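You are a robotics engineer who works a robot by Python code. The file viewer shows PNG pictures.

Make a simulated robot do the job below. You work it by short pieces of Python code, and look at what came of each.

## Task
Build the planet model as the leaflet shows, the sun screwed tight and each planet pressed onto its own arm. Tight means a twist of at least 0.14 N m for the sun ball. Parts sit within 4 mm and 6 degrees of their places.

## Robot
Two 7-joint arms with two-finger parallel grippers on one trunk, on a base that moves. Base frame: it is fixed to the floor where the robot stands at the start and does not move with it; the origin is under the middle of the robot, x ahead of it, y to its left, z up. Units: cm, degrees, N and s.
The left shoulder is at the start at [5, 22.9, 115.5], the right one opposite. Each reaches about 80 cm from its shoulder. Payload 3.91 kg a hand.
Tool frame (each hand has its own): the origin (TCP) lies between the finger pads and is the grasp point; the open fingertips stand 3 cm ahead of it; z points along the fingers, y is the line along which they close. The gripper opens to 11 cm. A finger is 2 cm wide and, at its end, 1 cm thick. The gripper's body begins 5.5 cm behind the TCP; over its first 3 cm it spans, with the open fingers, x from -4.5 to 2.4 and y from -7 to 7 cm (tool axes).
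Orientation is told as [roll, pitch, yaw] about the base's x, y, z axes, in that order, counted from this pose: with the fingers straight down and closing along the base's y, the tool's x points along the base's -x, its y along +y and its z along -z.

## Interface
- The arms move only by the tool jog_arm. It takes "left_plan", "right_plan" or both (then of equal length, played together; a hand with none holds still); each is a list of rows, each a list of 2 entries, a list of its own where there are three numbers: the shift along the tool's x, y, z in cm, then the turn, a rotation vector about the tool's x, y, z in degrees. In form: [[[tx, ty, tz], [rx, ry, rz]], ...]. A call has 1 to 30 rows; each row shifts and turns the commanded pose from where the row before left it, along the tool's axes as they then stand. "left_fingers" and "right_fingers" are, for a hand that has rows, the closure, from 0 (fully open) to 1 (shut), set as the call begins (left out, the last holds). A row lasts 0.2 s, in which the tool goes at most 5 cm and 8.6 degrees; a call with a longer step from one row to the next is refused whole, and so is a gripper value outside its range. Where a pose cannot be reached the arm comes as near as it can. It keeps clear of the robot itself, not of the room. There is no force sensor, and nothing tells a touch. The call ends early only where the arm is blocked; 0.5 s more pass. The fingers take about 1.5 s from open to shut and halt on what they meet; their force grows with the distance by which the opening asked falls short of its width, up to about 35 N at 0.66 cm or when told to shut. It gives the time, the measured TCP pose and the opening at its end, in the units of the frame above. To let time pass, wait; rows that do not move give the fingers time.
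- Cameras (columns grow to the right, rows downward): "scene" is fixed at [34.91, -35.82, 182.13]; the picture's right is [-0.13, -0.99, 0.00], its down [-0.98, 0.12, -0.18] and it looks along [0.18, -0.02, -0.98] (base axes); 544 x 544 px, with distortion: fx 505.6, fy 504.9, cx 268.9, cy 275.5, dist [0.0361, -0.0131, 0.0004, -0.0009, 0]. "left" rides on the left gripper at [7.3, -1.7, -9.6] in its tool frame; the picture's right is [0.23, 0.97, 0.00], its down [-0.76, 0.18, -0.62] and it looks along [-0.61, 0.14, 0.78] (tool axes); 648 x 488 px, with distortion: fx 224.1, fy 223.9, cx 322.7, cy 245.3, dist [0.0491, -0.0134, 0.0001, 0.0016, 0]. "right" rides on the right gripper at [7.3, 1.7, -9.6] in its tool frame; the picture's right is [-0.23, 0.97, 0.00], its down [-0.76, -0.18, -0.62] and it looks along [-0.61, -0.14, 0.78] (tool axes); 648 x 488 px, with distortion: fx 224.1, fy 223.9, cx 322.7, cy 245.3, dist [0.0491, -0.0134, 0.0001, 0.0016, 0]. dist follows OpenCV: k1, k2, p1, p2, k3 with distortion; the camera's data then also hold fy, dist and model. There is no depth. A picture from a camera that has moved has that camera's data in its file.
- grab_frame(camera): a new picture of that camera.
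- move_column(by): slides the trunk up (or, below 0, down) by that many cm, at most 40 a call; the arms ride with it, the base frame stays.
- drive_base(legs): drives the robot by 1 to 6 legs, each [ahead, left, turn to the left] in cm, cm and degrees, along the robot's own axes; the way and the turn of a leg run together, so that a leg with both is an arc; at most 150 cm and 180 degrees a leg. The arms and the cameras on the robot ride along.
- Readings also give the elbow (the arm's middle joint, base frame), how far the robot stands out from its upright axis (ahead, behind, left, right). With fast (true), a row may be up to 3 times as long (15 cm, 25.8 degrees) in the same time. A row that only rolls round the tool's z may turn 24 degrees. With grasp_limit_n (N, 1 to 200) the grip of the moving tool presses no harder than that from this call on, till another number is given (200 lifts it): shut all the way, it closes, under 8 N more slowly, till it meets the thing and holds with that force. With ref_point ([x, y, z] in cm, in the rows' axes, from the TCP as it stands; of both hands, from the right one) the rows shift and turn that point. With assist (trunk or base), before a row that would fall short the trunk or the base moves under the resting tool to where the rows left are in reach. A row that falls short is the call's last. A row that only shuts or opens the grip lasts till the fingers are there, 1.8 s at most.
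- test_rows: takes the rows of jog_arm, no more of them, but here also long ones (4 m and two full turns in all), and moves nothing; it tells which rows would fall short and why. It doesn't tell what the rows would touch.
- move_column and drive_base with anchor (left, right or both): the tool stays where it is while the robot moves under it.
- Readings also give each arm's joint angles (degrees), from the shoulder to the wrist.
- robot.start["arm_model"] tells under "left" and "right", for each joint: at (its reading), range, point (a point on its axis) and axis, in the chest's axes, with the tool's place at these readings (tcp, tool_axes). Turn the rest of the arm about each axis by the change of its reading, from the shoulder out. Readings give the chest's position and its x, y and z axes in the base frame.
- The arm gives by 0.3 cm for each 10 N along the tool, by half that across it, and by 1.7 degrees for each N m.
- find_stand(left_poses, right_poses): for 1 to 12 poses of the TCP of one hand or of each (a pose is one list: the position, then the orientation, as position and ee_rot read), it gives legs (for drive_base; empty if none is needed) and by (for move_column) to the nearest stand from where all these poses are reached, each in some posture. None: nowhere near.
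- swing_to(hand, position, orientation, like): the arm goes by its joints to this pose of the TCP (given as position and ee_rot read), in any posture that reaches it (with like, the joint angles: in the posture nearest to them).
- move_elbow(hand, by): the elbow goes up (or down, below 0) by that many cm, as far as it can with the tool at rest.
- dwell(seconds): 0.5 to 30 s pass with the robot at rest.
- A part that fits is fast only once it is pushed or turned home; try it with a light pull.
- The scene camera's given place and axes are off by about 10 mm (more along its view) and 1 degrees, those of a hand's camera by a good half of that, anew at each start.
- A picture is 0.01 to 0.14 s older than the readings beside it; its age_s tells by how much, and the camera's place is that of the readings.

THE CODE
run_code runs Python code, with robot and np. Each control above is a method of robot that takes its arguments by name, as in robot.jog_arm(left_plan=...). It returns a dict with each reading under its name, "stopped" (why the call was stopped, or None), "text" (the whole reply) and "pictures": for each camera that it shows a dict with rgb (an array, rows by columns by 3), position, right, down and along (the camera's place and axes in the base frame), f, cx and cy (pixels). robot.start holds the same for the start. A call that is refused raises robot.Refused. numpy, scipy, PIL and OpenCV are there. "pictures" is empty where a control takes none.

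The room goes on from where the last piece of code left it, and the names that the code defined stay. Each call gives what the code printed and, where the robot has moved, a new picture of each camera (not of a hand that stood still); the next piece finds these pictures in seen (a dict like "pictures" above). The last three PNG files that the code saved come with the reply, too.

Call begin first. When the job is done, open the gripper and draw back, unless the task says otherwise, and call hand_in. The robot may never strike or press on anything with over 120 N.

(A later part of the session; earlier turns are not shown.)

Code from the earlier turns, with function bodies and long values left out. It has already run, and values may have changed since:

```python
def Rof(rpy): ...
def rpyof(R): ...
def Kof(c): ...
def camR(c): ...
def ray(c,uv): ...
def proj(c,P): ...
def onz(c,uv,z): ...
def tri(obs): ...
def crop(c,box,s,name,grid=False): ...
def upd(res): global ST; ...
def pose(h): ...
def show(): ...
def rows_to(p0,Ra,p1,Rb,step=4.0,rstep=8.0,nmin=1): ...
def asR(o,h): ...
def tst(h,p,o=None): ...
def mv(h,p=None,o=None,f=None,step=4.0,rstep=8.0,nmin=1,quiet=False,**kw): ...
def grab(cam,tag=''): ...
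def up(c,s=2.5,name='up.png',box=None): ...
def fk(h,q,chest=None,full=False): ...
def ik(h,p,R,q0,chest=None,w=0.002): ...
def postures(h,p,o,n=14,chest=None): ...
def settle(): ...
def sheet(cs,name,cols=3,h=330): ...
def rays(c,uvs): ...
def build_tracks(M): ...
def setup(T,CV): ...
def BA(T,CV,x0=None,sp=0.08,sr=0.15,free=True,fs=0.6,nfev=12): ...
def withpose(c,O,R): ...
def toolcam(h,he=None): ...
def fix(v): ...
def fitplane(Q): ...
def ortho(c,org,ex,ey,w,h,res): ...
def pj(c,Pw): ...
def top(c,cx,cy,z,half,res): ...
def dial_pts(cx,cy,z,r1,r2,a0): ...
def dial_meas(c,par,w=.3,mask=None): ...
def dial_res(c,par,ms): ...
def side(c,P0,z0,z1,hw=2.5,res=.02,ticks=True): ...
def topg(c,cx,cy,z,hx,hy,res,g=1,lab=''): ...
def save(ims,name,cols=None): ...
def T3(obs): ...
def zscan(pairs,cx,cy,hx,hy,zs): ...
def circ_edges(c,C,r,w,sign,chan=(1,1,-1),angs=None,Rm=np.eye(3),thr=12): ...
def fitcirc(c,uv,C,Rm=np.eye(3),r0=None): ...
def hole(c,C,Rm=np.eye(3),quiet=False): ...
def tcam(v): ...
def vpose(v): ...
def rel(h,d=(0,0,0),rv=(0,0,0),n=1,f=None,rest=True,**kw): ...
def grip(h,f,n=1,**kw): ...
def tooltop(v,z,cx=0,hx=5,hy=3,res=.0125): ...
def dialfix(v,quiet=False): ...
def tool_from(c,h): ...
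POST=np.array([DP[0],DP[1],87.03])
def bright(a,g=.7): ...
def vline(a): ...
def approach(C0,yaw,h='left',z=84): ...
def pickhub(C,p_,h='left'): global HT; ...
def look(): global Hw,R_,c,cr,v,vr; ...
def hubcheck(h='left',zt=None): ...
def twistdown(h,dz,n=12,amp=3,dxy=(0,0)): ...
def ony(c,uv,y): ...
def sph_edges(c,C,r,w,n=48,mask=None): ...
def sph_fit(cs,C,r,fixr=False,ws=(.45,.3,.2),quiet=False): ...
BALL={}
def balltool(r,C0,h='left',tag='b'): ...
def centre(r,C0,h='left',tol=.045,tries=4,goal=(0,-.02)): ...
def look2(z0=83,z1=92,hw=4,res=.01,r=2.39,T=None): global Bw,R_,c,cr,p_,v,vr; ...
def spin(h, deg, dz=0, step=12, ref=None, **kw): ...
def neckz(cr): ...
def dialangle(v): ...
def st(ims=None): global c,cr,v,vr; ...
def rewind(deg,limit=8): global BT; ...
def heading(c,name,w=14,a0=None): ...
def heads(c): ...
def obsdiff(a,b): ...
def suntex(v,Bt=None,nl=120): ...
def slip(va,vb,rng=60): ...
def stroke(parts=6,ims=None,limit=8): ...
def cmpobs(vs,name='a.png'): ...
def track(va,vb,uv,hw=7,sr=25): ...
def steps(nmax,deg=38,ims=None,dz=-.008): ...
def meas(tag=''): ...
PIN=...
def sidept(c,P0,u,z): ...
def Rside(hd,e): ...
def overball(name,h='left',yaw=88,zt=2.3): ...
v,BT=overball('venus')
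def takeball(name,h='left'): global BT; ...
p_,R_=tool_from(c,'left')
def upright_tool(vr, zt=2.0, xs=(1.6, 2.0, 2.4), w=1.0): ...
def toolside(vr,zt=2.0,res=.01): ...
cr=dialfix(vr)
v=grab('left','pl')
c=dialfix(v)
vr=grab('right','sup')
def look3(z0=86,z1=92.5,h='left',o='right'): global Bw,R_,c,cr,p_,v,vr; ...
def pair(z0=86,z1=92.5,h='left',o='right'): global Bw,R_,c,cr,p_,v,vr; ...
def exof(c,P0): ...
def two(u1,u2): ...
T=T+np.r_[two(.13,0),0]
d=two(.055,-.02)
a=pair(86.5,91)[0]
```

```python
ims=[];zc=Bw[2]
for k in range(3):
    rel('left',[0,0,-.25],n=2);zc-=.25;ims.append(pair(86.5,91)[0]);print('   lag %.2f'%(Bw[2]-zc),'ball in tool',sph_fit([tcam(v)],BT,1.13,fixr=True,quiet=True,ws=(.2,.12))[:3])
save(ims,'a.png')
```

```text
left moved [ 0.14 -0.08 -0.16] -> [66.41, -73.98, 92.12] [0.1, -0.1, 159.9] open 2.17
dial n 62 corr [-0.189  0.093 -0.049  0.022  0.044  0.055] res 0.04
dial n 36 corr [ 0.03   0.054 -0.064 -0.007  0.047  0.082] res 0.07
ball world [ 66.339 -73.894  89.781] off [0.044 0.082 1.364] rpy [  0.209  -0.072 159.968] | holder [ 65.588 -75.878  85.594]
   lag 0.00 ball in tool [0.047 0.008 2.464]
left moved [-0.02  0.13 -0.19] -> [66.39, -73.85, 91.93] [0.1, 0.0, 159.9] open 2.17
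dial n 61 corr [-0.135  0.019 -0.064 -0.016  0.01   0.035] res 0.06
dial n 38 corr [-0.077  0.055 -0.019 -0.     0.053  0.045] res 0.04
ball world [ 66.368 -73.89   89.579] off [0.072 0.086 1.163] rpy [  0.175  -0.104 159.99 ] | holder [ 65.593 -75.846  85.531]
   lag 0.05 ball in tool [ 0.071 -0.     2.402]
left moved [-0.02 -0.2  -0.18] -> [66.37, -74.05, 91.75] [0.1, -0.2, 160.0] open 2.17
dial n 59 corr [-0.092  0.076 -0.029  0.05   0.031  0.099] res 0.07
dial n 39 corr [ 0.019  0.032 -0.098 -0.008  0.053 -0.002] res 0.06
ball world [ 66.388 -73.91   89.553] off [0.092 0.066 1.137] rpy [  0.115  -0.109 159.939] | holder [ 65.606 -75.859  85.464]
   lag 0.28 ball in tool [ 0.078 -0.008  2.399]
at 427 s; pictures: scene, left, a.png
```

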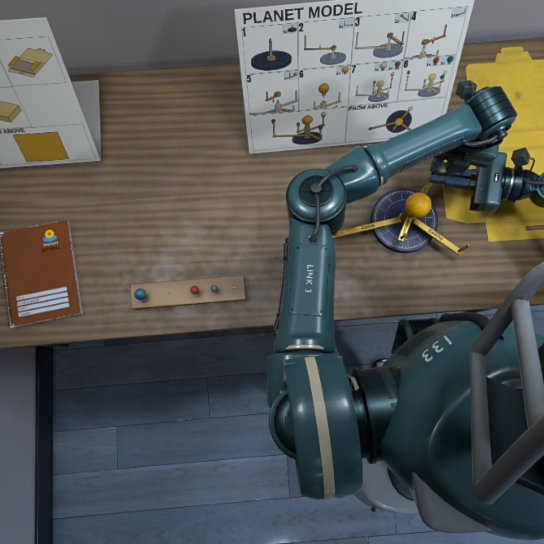

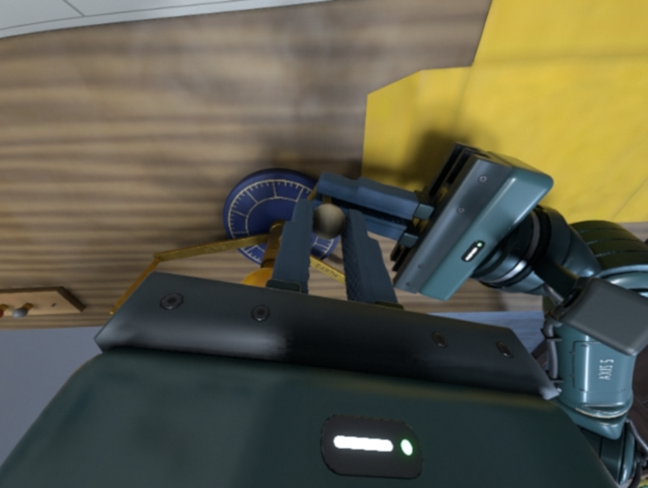

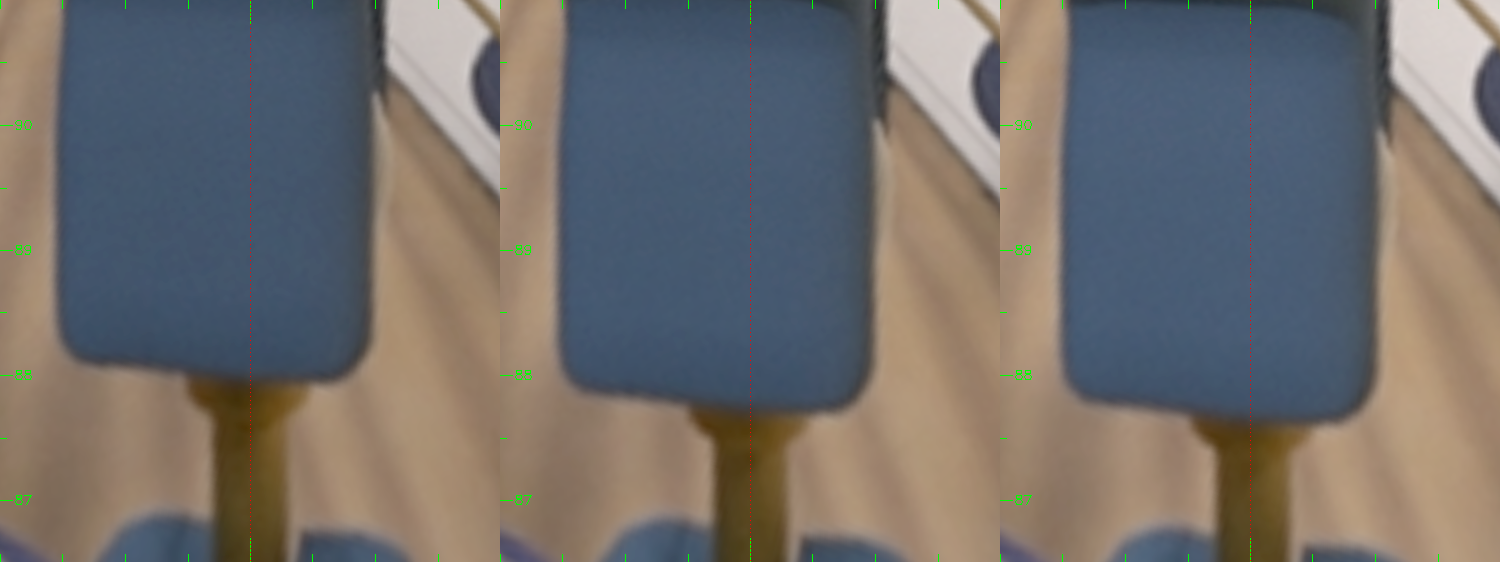

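```python
ims=[]
def rep(zc):
    a=pair(86.5,91)[0];print('   lag %.2f'%(Bw[2]-zc),'ball-holder %.2f'%(Bw[2]-tool_from(cr,'right')[0][2]));return a
rel('left',[0,0,-.4],n=3);zc-=.4;ims.append(rep(zc))
up_=89.65-zc;rel('left',[0,0,up_],n=4);zc+=up_;ims.append(rep(zc))
rel('left',[0,0,.18],n=2);zc+=.18;ims.append(rep(zc))
save(ims,'a.png')
```

```text
left moved [ 0.16  0.06 -0.1 ] -> [66.53, -73.99, 91.65] [0.1, -0.1, 159.9] open 2.18
dial n 61 corr [-0.124  0.046  0.033 -0.012  0.073  0.038] res 0.06
dial n 36 corr [-0.035 -0.033  0.025 -0.015  0.026  0.003] res 0.06
ball world [ 66.448 -73.938  89.421] off [0.152 0.038 1.004] rpy [  0.148  -0.123 159.941] | holder [ 65.595 -75.876  85.348]
   lag 0.55 ball-holder 4.07
left moved [-0.16  0.07  0.31] -> [66.37, -73.92, 91.96] [0.1, 0.1, 160.0] open 2.18
dial n 61 corr [-0.015  0.009  0.014  0.064  0.029  0.143] res 0.06
dial n 36 corr [-0.024  0.096 -0.111 -0.009 -0.057  0.113] res 0.06
ball world [ 66.366 -73.886  89.639] off [0.071 0.09  1.222] rpy [  0.104   0.001 159.976] | holder [ 65.607 -75.852  85.579]
   lag -0.01 ball-holder 4.06
left moved [0.   0.   0.06] -> [66.37, -73.92, 92.02] [0.1, 0.0, 160.0] open 2.18
dial n 61 corr [-0.021  0.008  0.022  0.067  0.017  0.13 ] res 0.07
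dial n 38 corr [-0.017  0.099 -0.077 -0.027  0.     0.101] res 0.05
ball world [ 66.355 -73.881  89.7  ] off [0.06  0.095 1.284] rpy [  0.125  -0.079 159.965] | holder [ 65.612 -75.853  85.641]
   lag -0.13 ball-holder 4.06
at 431 s; pictures: scene, a.png
```

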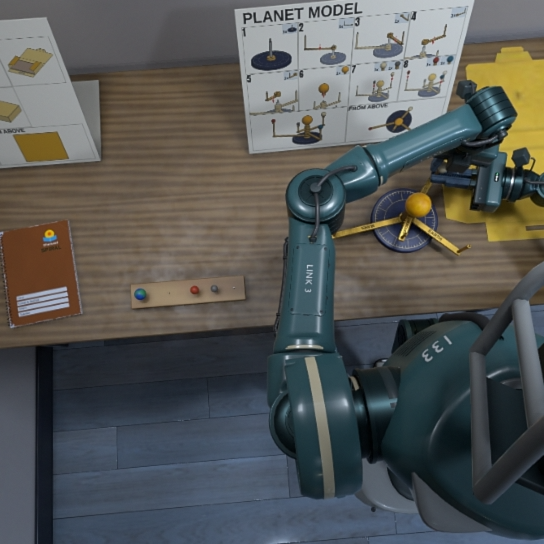

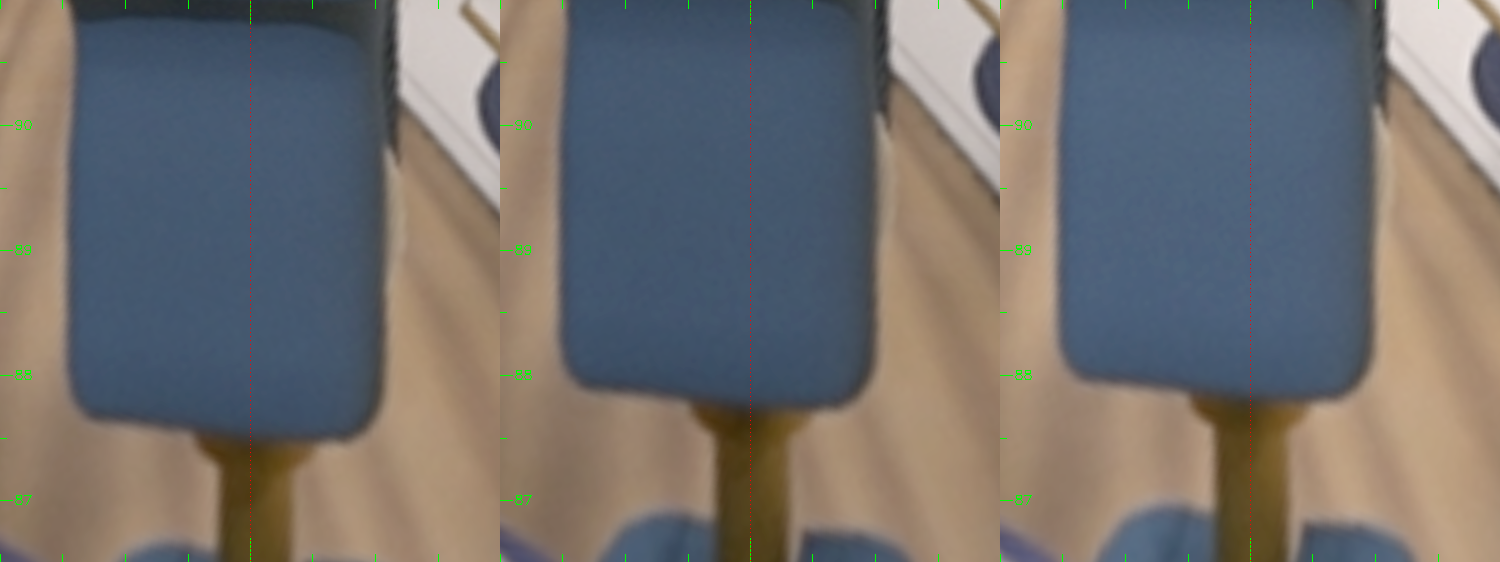

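```python
rel('left',[0,0,-.35],n=2);grip('left',1-3.6/11);rel('left',[0,0,7],n=6)
def orbit(h,deg,n=4):
    p0,R=pose(h);ref=R.T@(np.r_[POST[:2],p0[2]]-p0);rv=R.T@np.array([0,0,deg/n])
    upd(robot.jog_arm(**{h+'_plan':[[[0,0,0],[float(x_) for x_ in rv]]]*n},ref_point=[float(x_) for x_ in ref]));settle();print(h,'moved',pose(h)[0]-p0)
def ballpos(name,C0,cs):
    s_=sph_fit(cs,C0,BALL[name][3],fixr=True,ws=(.5,.3,.15));d=s_[:3]-POST;print(name,'r %.2f heading %.1f z %.2f'%(np.hypot(*d[:2]),np.degrees(np.arctan2(d[1],d[0])),s_[2]));return s_[:3]
v=grab('left','pl');c=dialfix(v);vr=grab('right','sup');cr=dialfix(vr);Bv=ballpos('venus',[66.35,-73.9,89.6],[c,cr])
orbit('right',3.2)
v=grab('left','pl');c=dialfix(v);vr=grab('right','sup');cr=dialfix(vr);Bv=ballpos('venus',Bv+[.32,.38,0],[c,cr]);print(heads(c))
save([vline(bright(side(cr,Bv,85.5,92,hw=2,res=.008)))],'a.png')
```

```text
left moved [-0.03  0.03 -0.18] -> [66.34, -73.89, 91.84] [-0.3, -0.1, 159.9] open 2.18
left opening 3.67 [66.37, -73.96, 91.78] [-0.3, -0.1, 159.9]
left moved [-0.08  0.08  7.06] -> [66.29, -73.88, 98.84] [-0.3, -0.1, 159.9] open 3.67
dial n 71 corr [-0.073  0.09  -0.032  0.059  0.019  0.058] res 0.07
dial n 39 corr [-0.022  0.107 -0.048 -0.08   0.031  0.044] res 0.08
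sphere [ 66.313 -73.94   89.537   1.13 ] res 0.017 [48, 45]
venus r 9.06 heading -40.9 z 89.54
right moved [0.44 0.49 0.05]
dial n 70 corr [-0.095  0.126 -0.033  0.049  0.038  0.082] res 0.07
dial n 35 corr [-0.03  -0.045 -0.047  0.041 -0.025  0.011] res 0.05
sphere [ 66.618 -73.507  89.591   1.13 ] res 0.017 [48, 44]
venus r 9.03 heading -37.6 z 89.59
{'mars': (96.1, 12), 'earth': (226.3, 8), 'venus': (-37.3, 11), 'mercury': None}
at 437 s; pictures: scene, right, left, a.png
```

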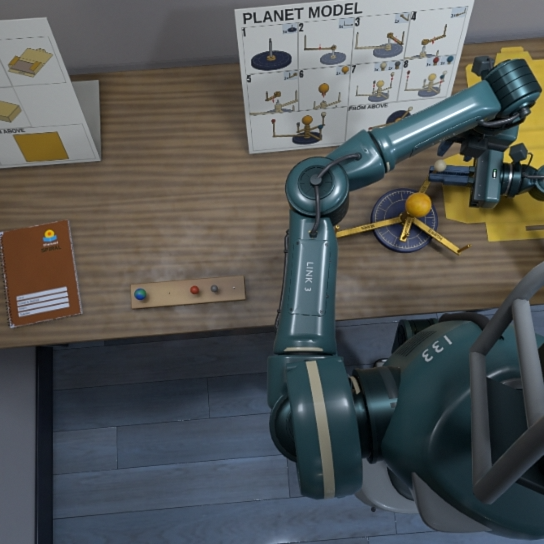

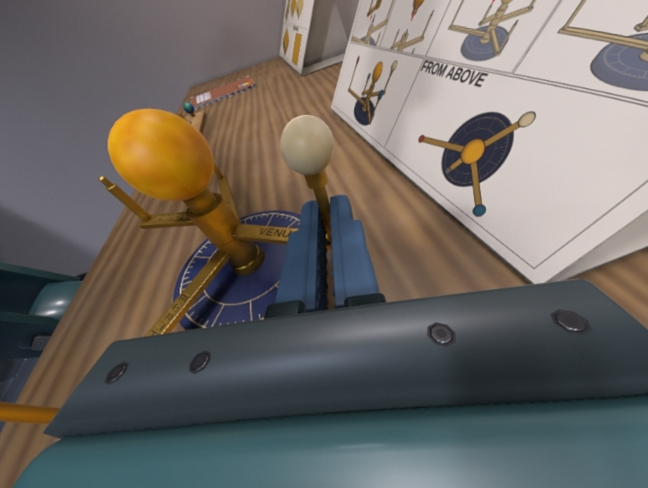

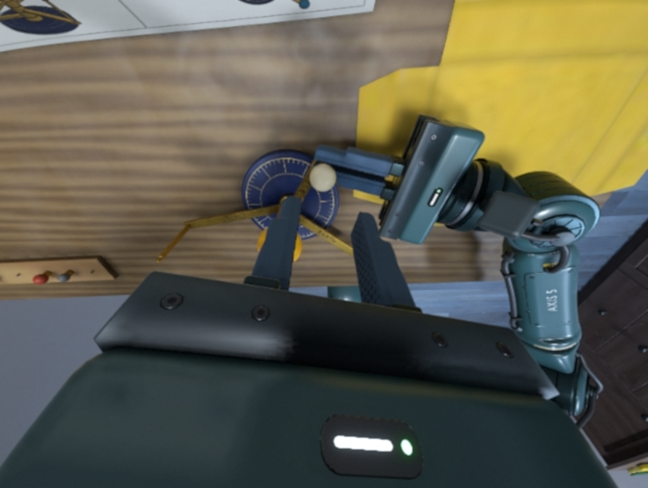

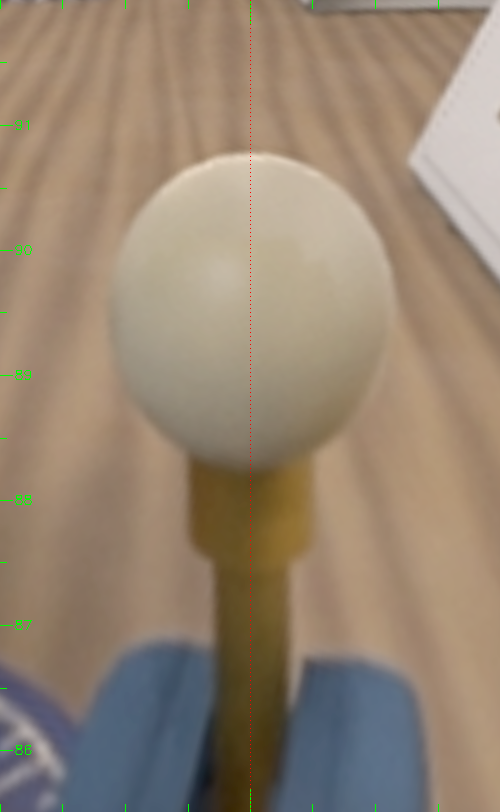

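```python
grip('right',0.78);rel('right',-pose('right')[1][:,2]*8,n=6)
t=tst('right',[59,-80,85.8],Rside(90,10));print(t);assert 'every' in t
mv('right',[60,-84,86.5],Rside(90,10),f=1.0,step=2);mv('right',[59,-80,85.8],Rside(90,10),step=2)
mv('left',[62,-55,101],[0,0,130]);mv('left',[52,-28,98],[0,0,88])
v,BT=overball('mercury',zt=2.35)
vr=grab('right','sup');cr=dialfix(vr);T=PIN['mercury'].copy()
save([vline(bright(side(cr,T,84,92,hw=3,res=.01)))],'b.png');show()
```

```text
right opening 2.37 [66.09, -75.44, 85.66] [0.0, 79.7, -106.4]
right moved [-2.07 -7.58  1.45] -> [64.02, -83.02, 87.11] [0.0, 79.7, -106.3] open 2.37
every row is in reach
right at [ 59.8  -84.02  86.51] [-2.2, 80.3, -92.6] err [-0.2  -0.02  0.01] rot err 0.65 open 0.0
right at [ 59.16 -80.18  85.71] [0.1, 79.8, -89.7] err [ 0.16 -0.18 -0.09] rot err 0.28 open 0.0
left at [ 62.1  -54.85 100.94] [0.2, 0.5, 130.0] err [ 0.1   0.15 -0.06] rot err 0.54 open 3.67
left at [ 52.02 -28.01  98.14] [0.1, 0.0, 87.7] err [ 0.02 -0.01  0.14] rot err 0.32 open 3.67
every row is in reach
left at [ 49.9  -26.57  91.9 ] [-0.1, -0.2, 88.3] err [-0.071 -0.117 -0.1  ] rot err 0.37 open 3.05
sphere [ 50.07  -26.898  81.708   0.734] res 0.010 [44]
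at rack height [ 49.987 -26.538  80.703]
left at [ 50.03 -26.42  85.4 ] [0.2, -0.1, 87.7] err [ 0.059  0.033 -0.153] rot err 0.37 open 3.05
sphere [ 49.887 -26.674  80.794   0.734] res 0.006 [45]
at rack height [ 49.876 -26.627  80.703] tcp [ 49.833 -26.46   85.526] [ 0.201 -0.16  87.75 ]
left moved [-0.03 -0.02 -2.25] -> [50.0, -26.46, 83.2] [-0.1, 0.0, 88.2] open 3.05
ball in tool [0.069 0.087 2.471]
dial n 41 corr [-0.014  0.079 -0.01  -0.029  0.057 -0.008] res 0.07
left [50.0, -26.46, 83.2] [-0.1, 0.0, 88.2] open 3.05 q [56.6, 86.8, -86.1, 126.5, -110.0, 67.6, -48.1] elb [29.05, -8.79, 114.34]
right [59.17, -80.18, 85.74] [0.2, 79.7, -89.6] open 0.0 q [9.2, 45.7, -25.2, 92.1, -52.8, 70.4, -94.4] elb [30.64, -106.94, 94.56]
t 450.3 robot [20.51, -62.12, -0.0] chest [20.61, -62.54, 116.09]
at 450 s; pictures: scene, right, left, a.png, b.png
```

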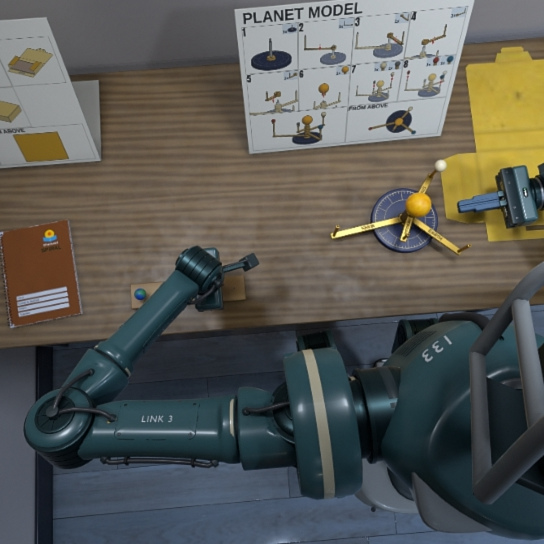

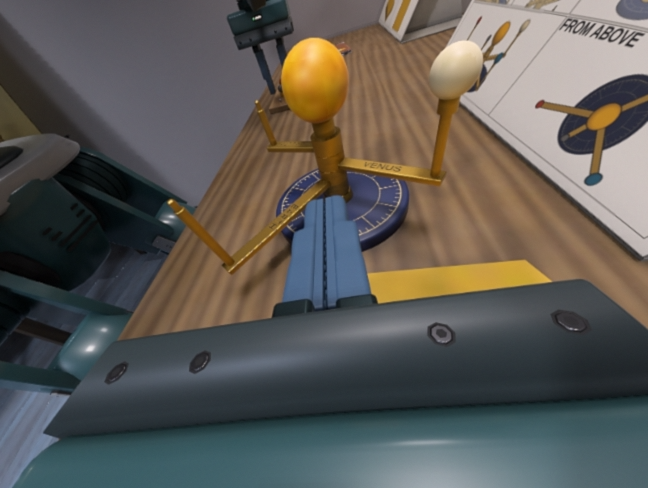

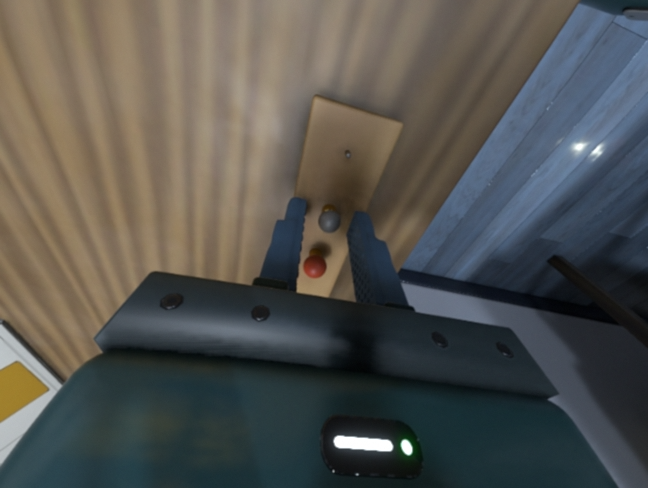

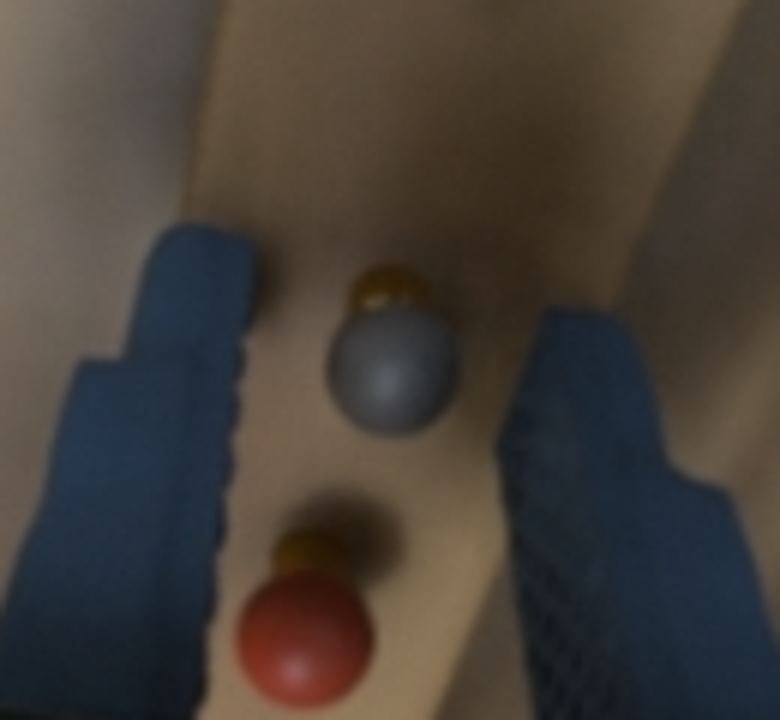

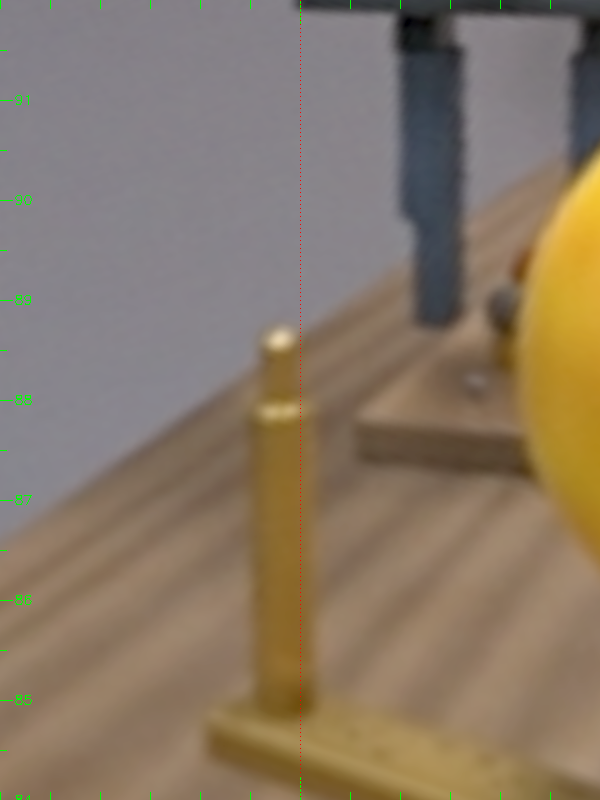

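```python
rel('left',pose('left')[1]@np.array([0,.09,.12]));v,BT=centre(.734,[.07,0,2.35],tol=.04,goal=(0.05,-.02))
takeball('mercury')
a_=np.radians(153.7);T=np.r_[POST[0]+5.8*np.cos(a_),POST[1]+5.8*np.sin(a_),88.65]
mv('left',[51,-30,99],[0,0,88],step=3)
t=tst('left',[T[0],T[1],100],[0,0,15]);print(t);assert 'every' in t
mv('left',[T[0],T[1],100],[0,0,15],step=3);mv('left',[T[0],T[1],95.3],[0,0,15],step=1.5);settle()
save(pair(86,94),'a.png');show()
```

```text
left moved [ 0.    0.02 -0.09] -> [50.0, -26.44, 83.11] [-0.1, 0.1, 88.2] open 3.05
ball in tool [ 0.069 -0.015  2.38 ]
left opening 1.37 [50.0, -26.43, 83.11] [-0.1, 0.0, 88.2]
ball in tool [-0.544  0.192  3.332]
left moved [-0.15 -0.05  2.24] -> [49.85, -26.48, 85.35] [-0.1, 0.0, 88.2] open 1.37
ball in tool [ 0.012 -0.011  2.471]
left at [ 51.12 -29.92  99.19] [-0.1, 0.1, 88.2] err [0.12 0.08 0.19] rot err 0.25 open 1.37
every row is in reach
left at [ 53.85 -65.42 100.07] [0.1, 0.0, 14.3] err [-0.415  0.015  0.07 ] rot err 0.71 open 1.37
left at [ 54.47 -65.5   95.29] [0.0, -0.1, 15.0] err [ 0.205 -0.065 -0.01 ] rot err 0.1 open 1.37
dial n 59 corr [-0.025  0.051 -0.119  0.001  0.073  0.05 ] res 0.06
dial n 38 corr [-0.023  0.089 -0.01  -0.033  0.04  -0.006] res 0.06
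ball world [ 54.387 -65.468  92.726] off [ 0.122 -0.033  4.076] rpy [-0.036  0.026 14.962] | holder [ 59.083 -80.047  85.668]
left [54.45, -65.5, 95.32] [0.0, -0.1, 15.0] open 1.37 q [83.0, 11.2, -85.7, 108.7, -95.6, 94.9, -67.8] elb [56.46, -35.39, 111.83]
right [59.17, -80.17, 85.74] [0.2, 79.8, -89.5] open 0.0 q [9.2, 46.1, -24.7, 93.1, -52.7, 70.2, -93.4] elb [30.76, -107.28, 93.87]
t 461.6 robot [20.51, -62.12, -0.0] chest [20.61, -62.45, 115.5]
at 462 s; pictures: scene, left, b.png, a.png
```

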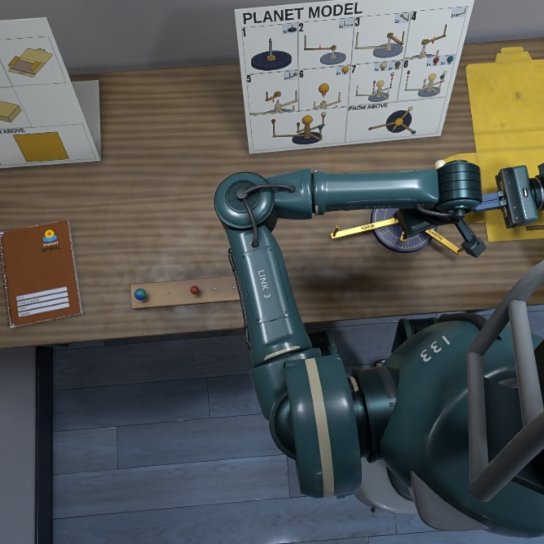

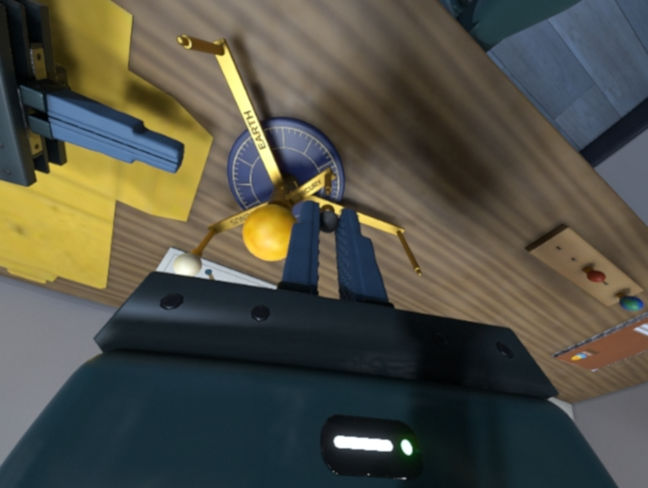

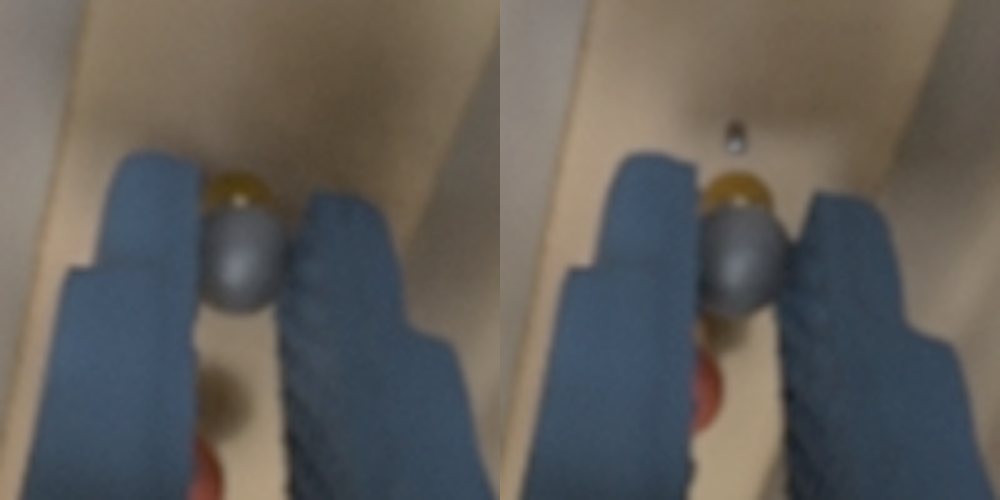

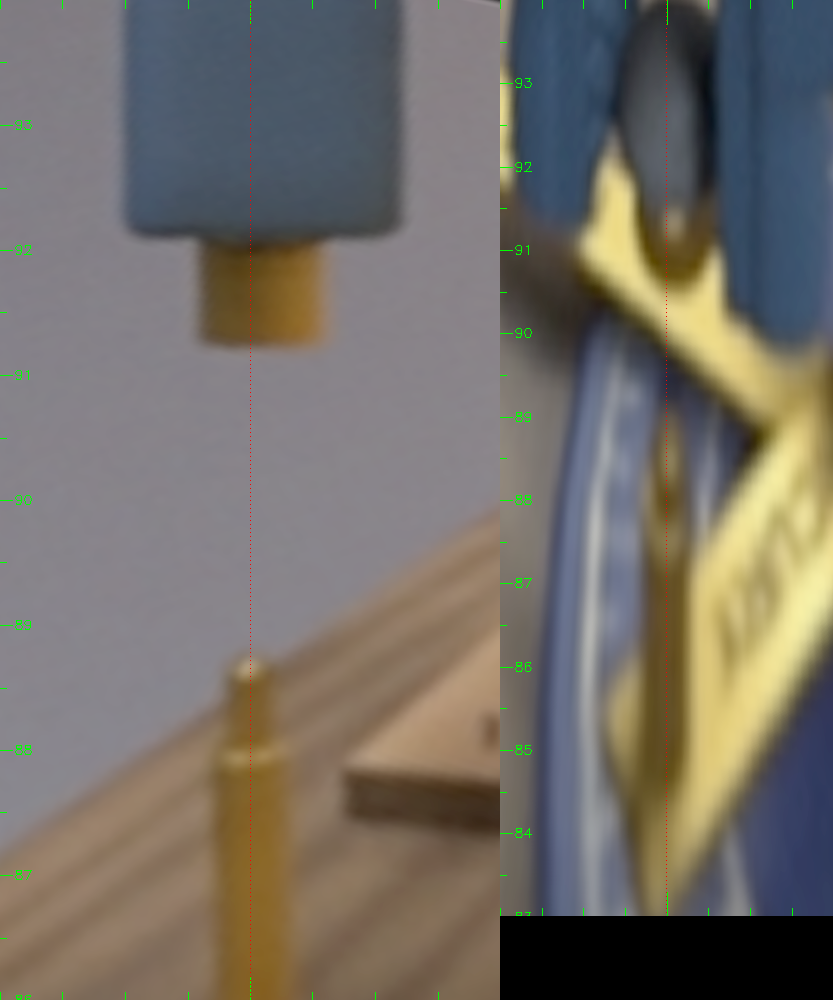

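```python
BT=np.array([.069,-.015,2.38]);T=T+np.r_[two(0,-.04),0];d=two(-.10,-.14)*.85;print(d)
rel('left',[d[0],d[1],-2.25],n=6);save(pair(86.5,92),'a.png')
```

```text
[-0.108  0.073]
left moved [-0.19  0.2  -2.43] -> [54.26, -65.3, 92.89] [0.0, 0.1, 15.5] open 1.37
dial n 62 corr [ 0.047 -0.05  -0.002 -0.009  0.037  0.031] res 0.08
dial n 39 corr [-0.006  0.081 -0.007 -0.038  0.059 -0.007] res 0.07
ball world [ 54.243 -65.414  90.518] off [-0.011 -0.019  1.868] rpy [-0.052  0.011 15.575] | holder [ 59.083 -80.057  85.675]
at 464 s; pictures: scene, left, a.png
```

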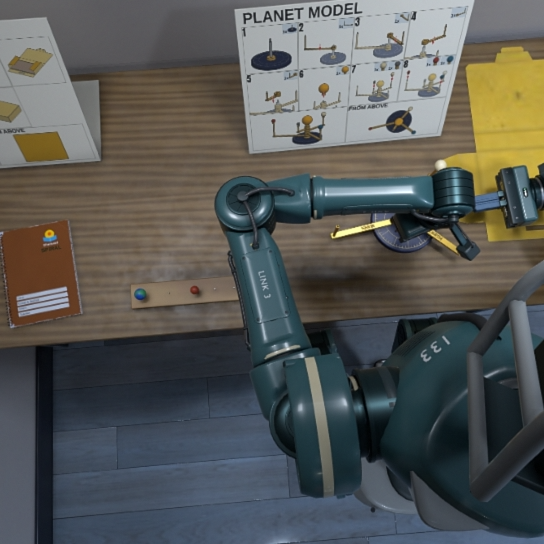

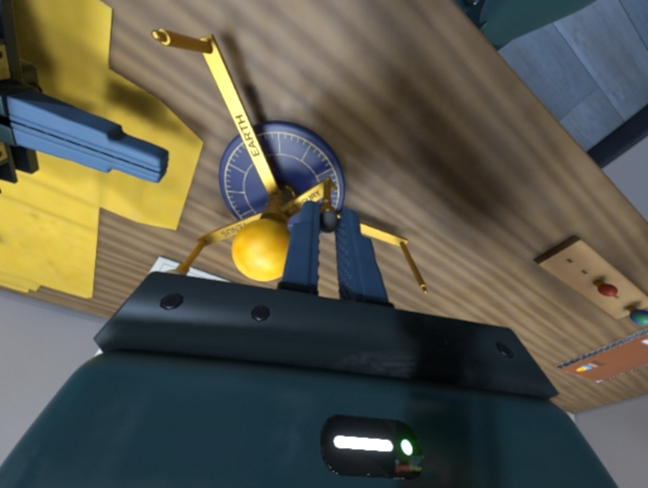

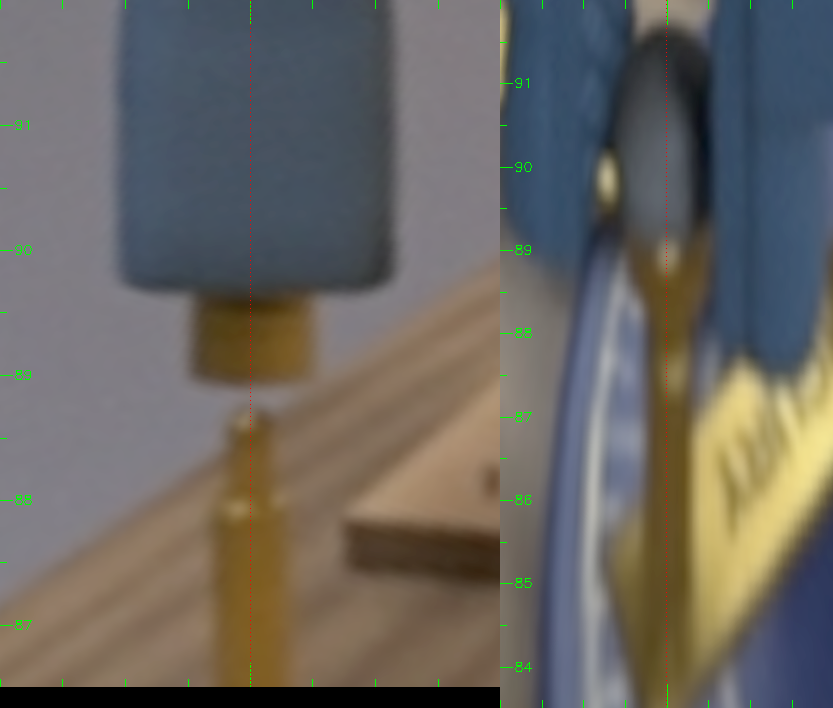

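```python
ims=[];zc=Bw[2]
for dz in(.65,.35,.25,.25):
    rel('left',[0,0,-dz],n=3);zc-=dz;ims.append(pair(84,91)[0]);print('   lag %.2f'%(Bw[2]-zc))
    if Bw[2]-zc>.33: break
save(ims,'a.png')
```

```text
left moved [ 0.12 -0.08 -0.53] -> [54.38, -65.38, 92.36] [0.0, 0.1, 15.5] open 1.37
dial n 63 corr [ 0.037 -0.044 -0.045 -0.06   0.002  0.063] res 0.08
dial n 38 corr [-0.015  0.087 -0.011 -0.038  0.048 -0.006] res 0.07
ball world [ 54.243 -65.424  89.924] off [-0.011 -0.029  1.274] rpy [ 0.01   0.024 15.552] | holder [ 59.083 -80.049  85.673]
   lag 0.06
left moved [ 0.03  0.01 -0.37] -> [54.41, -65.37, 91.99] [0.0, 0.1, 15.5] open 1.37
dial n 64 corr [ 0.001  0.038 -0.004 -0.025 -0.008  0.099] res 0.06
dial n 39 corr [-0.018  0.092 -0.01  -0.046  0.046 -0.014] res 0.07
ball world [ 54.249 -65.41   89.577] off [-0.005 -0.015  0.927] rpy [-0.073  0.095 15.574] | holder [ 59.082 -80.046  85.671]
   lag 0.06
left moved [-0.08 -0.09 -0.19] -> [54.33, -65.46, 91.8] [0.0, 0.2, 15.5] open 1.37
dial n 64 corr [ 0.03  -0.036 -0.073  0.003  0.014  0.084] res 0.06
dial n 39 corr [-0.019  0.088 -0.014 -0.041  0.034 -0.019] res 0.07
ball world [ 54.203 -65.409  89.396] off [-0.051 -0.015  0.746] rpy [ 0.042  0.132 15.556] | holder [ 59.072 -80.046  85.677]
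   lag 0.13
left moved [-0.06  0.1  -0.18] -> [54.27, -65.36, 91.62] [0.0, 0.2, 15.5] open 1.37
dial n 64 corr [ 0.025 -0.011 -0.086  0.018  0.075  0.011] res 0.08
dial n 39 corr [-0.052  0.096  0.001  0.017  0.011 -0.04 ] res 0.08
ball world [ 54.125 -65.364  89.274] off [-0.129  0.03   0.624] rpy [-0.06   0.097 15.548] | holder [ 59.009 -80.028  85.714]
   lag 0.26
at 469 s; pictures: scene, left, a.png
```

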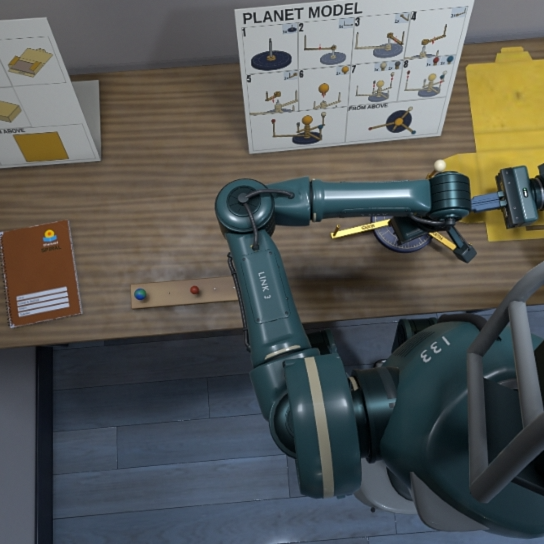

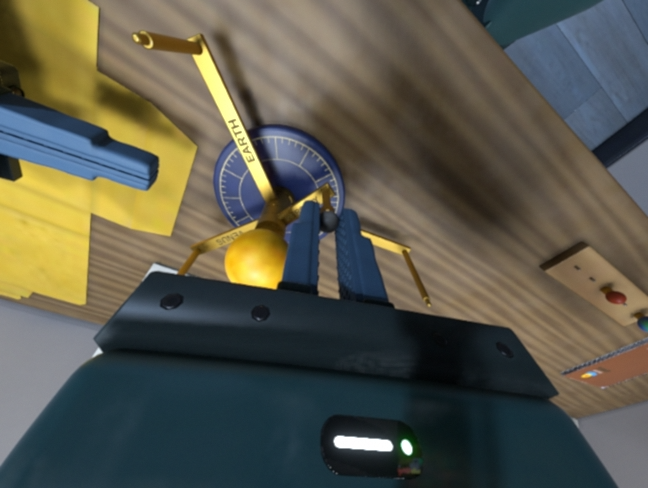

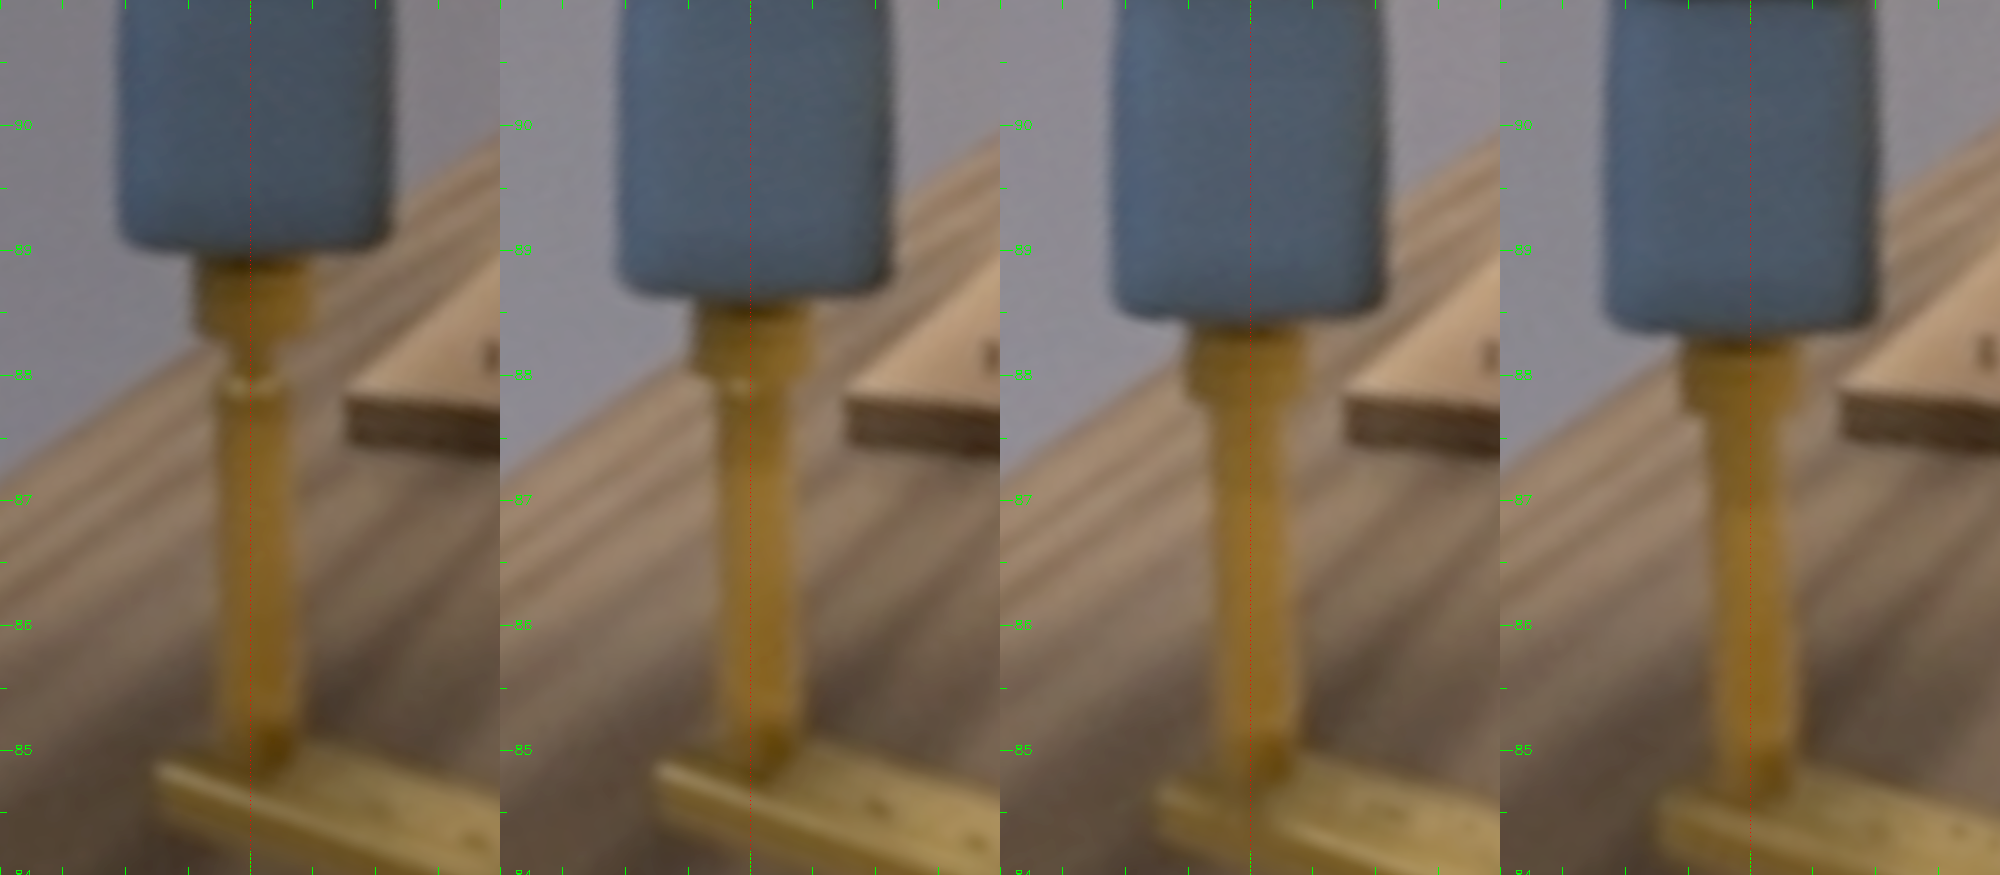

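```python
ims=[]
rel('left',[0,0,-.15],n=2);zc-=.15;ims.append(pair(84,91)[0]);print('   lag %.2f'%(Bw[2]-zc))
for z_ in(89.5,89.8):
    rel('left',[0,0,z_-zc],n=3);zc=z_;ims.append(pair(84,91)[0]);print('   lag %.2f'%(Bw[2]-zc))
save(ims,'a.png')
```

```text
left moved [-0.12 -0.08 -0.05] -> [54.15, -65.44, 91.57] [-0.1, 0.2, 15.5] open 1.37
dial n 65 corr [ 0.004  0.07   0.059 -0.037 -0.004  0.075] res 0.07
dial n 37 corr [-0.052  0.105 -0.002  0.004  0.005 -0.051] res 0.06
ball world [ 54.085 -65.371  89.247] off [-0.169  0.023  0.597] rpy [-0.099  0.158 15.574] | holder [ 59.002 -80.021  85.722]
   lag 0.38
left moved [0.22 0.05 0.45] -> [54.37, -65.39, 92.02] [0.0, 0.2, 15.5] open 1.37
dial n 65 corr [ 0.029  0.016 -0.015  0.035  0.005  0.088] res 0.07
dial n 38 corr [-0.043  0.105 -0.01   0.019  0.035 -0.01 ] res 0.07
ball world [ 54.24  -65.386  89.559] off [-0.014  0.009  0.909] rpy [ 0.086  0.171 15.608] | holder [ 59.06  -80.037  85.699]
   lag 0.06
left moved [ 0.08 -0.16 -0.05] -> [54.45, -65.55, 91.97] [0.1, 0.2, 15.6] open 1.37
dial n 63 corr [-0.044  0.085  0.041  0.003  0.017  0.108] res 0.07
dial n 38 corr [-0.046  0.113 -0.07  -0.012  0.     0.029] res 0.07
ball world [ 54.307 -65.379  89.684] off [0.053 0.015 1.034] rpy [ 0.068  0.03  15.615] | holder [ 59.066 -80.044  85.688]
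   lag -0.12
at 473 s; pictures: scene, left, a.png
```

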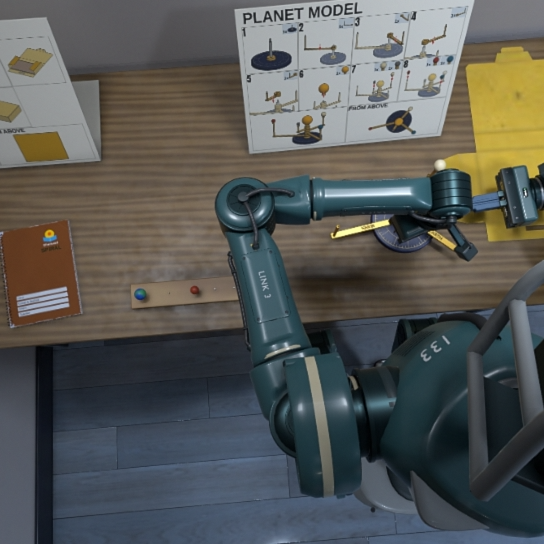

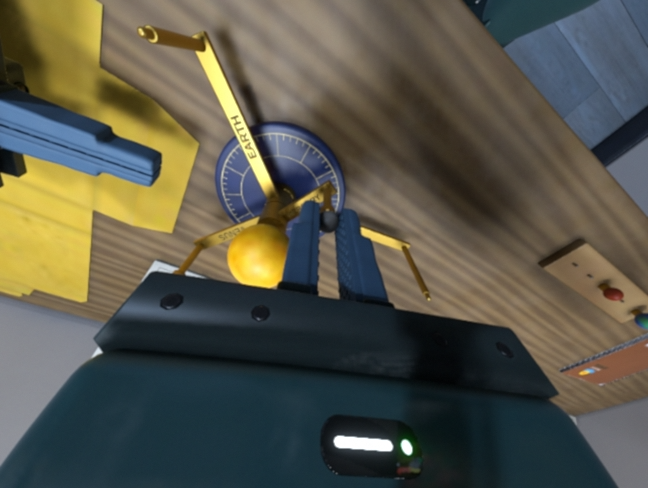

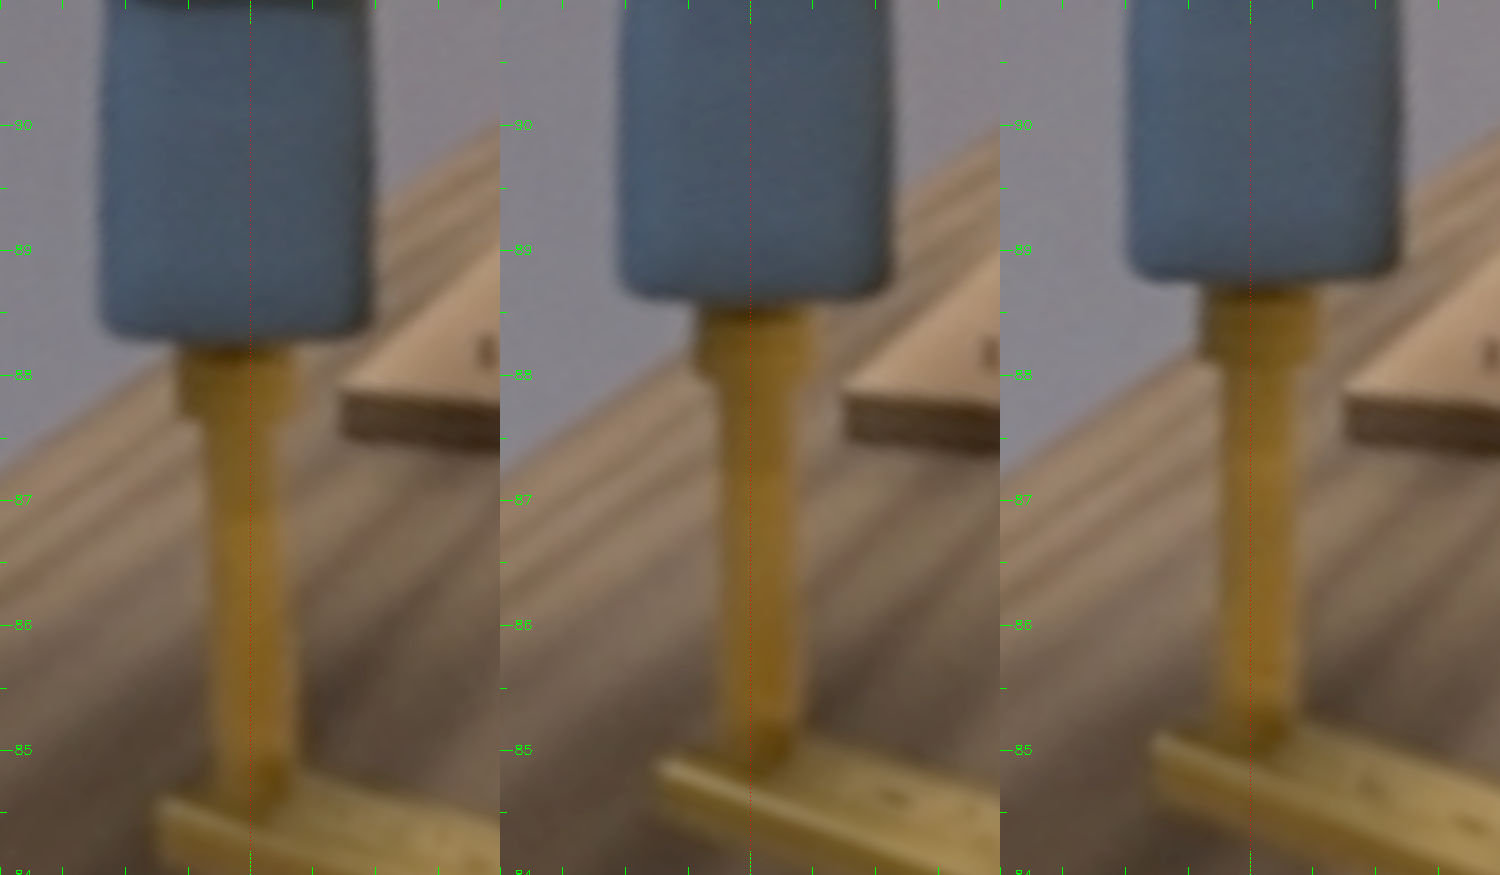

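```python
rel('left',[0,0,-.45],n=3);grip('left',1-2.4/11);rel('left',[0,0,8],n=8)
v=grab('left','pl');c=dialfix(v);vr=grab('right','sup');cr=dialfix(vr)
Bm=ballpos('mercury',[54.25,-65.4,89.5],[c,cr]);Bv=ballpos('venus',Bv,[c,cr]);print(heads(c),dialangle(v))
save([vline(bright(side(cr,Bm,84,91,hw=2,res=.008))),vline(bright(side(cr,Bv,82.5,91.5,hw=2,res=.01)))],'a.png')
for yr,xr in((-38,20.5),(-42,18)):
    CH=(np.array([xr,yr,115.5]),np.eye(3));print('stand',xr,yr)
    for hd in(-84,-60):
        R=Rside(hd,12);p=np.r_[PIN['mars'][:2],84.5]-R[:,2]*2;print(' left hold',hd);postures('left',p,R,chest=CH,n=12)
    print(' right rack');postures('right',[50.17,-22.5,83.2],[0,0,-92],chest=CH,n=8)
    print(' right pin');postures('right',[57.8,-52.4,92],[0,0,0],chest=CH,n=8)
```

```text
left moved [-0.2   0.13 -0.06] -> [54.25, -65.42, 91.91] [-0.1, 0.1, 15.5] open 1.37
left opening 2.36 [54.38, -65.52, 91.82] [-0.1, 0.1, 15.5]
left moved [-0.17  0.09  8.07] -> [54.21, -65.43, 99.89] [0.0, 0.0, 15.6] open 2.36
dial n 62 corr [-0.088 -0.053  0.04   0.045  0.044  0.028] res 0.09
dial n 39 corr [-0.029  0.127 -0.079  0.001  0.024  0.036] res 0.06
sphere [ 54.134 -65.447  89.346   0.734] res 0.016 [43, 42]
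mercury r 5.91 heading 154.4 z 89.35
sphere [ 66.656 -73.578  89.377   1.13 ] res 0.018 [35, 44]
venus r 9.10 heading -37.8 z 89.38
{'mars': None, 'earth': (224.6, 5), 'venus': (-36.6, 7), 'mercury': (157.4, 8)} [ 59.576 -67.982  79.41   -3.003]
stand 20.5 -38
 left hold -84
[ 35.  23. -74.  97. -79.  19. -63.] err 0.00 margin 46 elbow [43. -5. 92.]
 left hold -60
[  41.   23.  -91.  107.  -34.  -27. -101.] err 0.00 margin 37 elbow [45. -5. 93.]
[  -4.    2.  -40.  107. -141.   31.  -40.] err 0.01 margin 23 elbow [ 25. -15.  84.]
[ -7.  -1. -37. 107.  41. -34. 134.] err 0.00 margin 22 elbow [ 23. -17.  85.]
 right rack
[  75.  -13. -101.   85. -104.   81.   13.] err 0.01 margin 10 elbow [ 54. -52. 107.]
 right pin
[  93.   43. -102.  121.  -94.   80. -103.] err 0.00 margin 23 elbow [ 49. -81. 116.]
stand 18 -42
 left hold -84
[ 33.  26. -66.  95. -72.  27. -72.] err 0.00 margin 49 elbow [39. -7. 92.]
 left hold -60
[ 42.  29. -90. 107. -36. -22. -97.] err 0.00 margin 37 elbow [42. -6. 95.]
[   0.    9.  -39.  107. -133.   31.  -40.] err 0.01 margin 31 elbow [ 25. -15.  85.]
[ -4.   3. -33. 107.  50. -36. 131.] err 0.00 margin 26 elbow [ 23. -18.  84.]
 right rack
[  72.  -20.  -99.   71. -105.   82.    5.] err 0.01 margin 3 elbow [ 50. -52. 107.]
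 right pin
[  94.   34. -103.  112.  -91.   79. -102.] err 0.00 margin 32 elbow [ 50. -81. 117.]
at 477 s; pictures: scene, left, a.png
```

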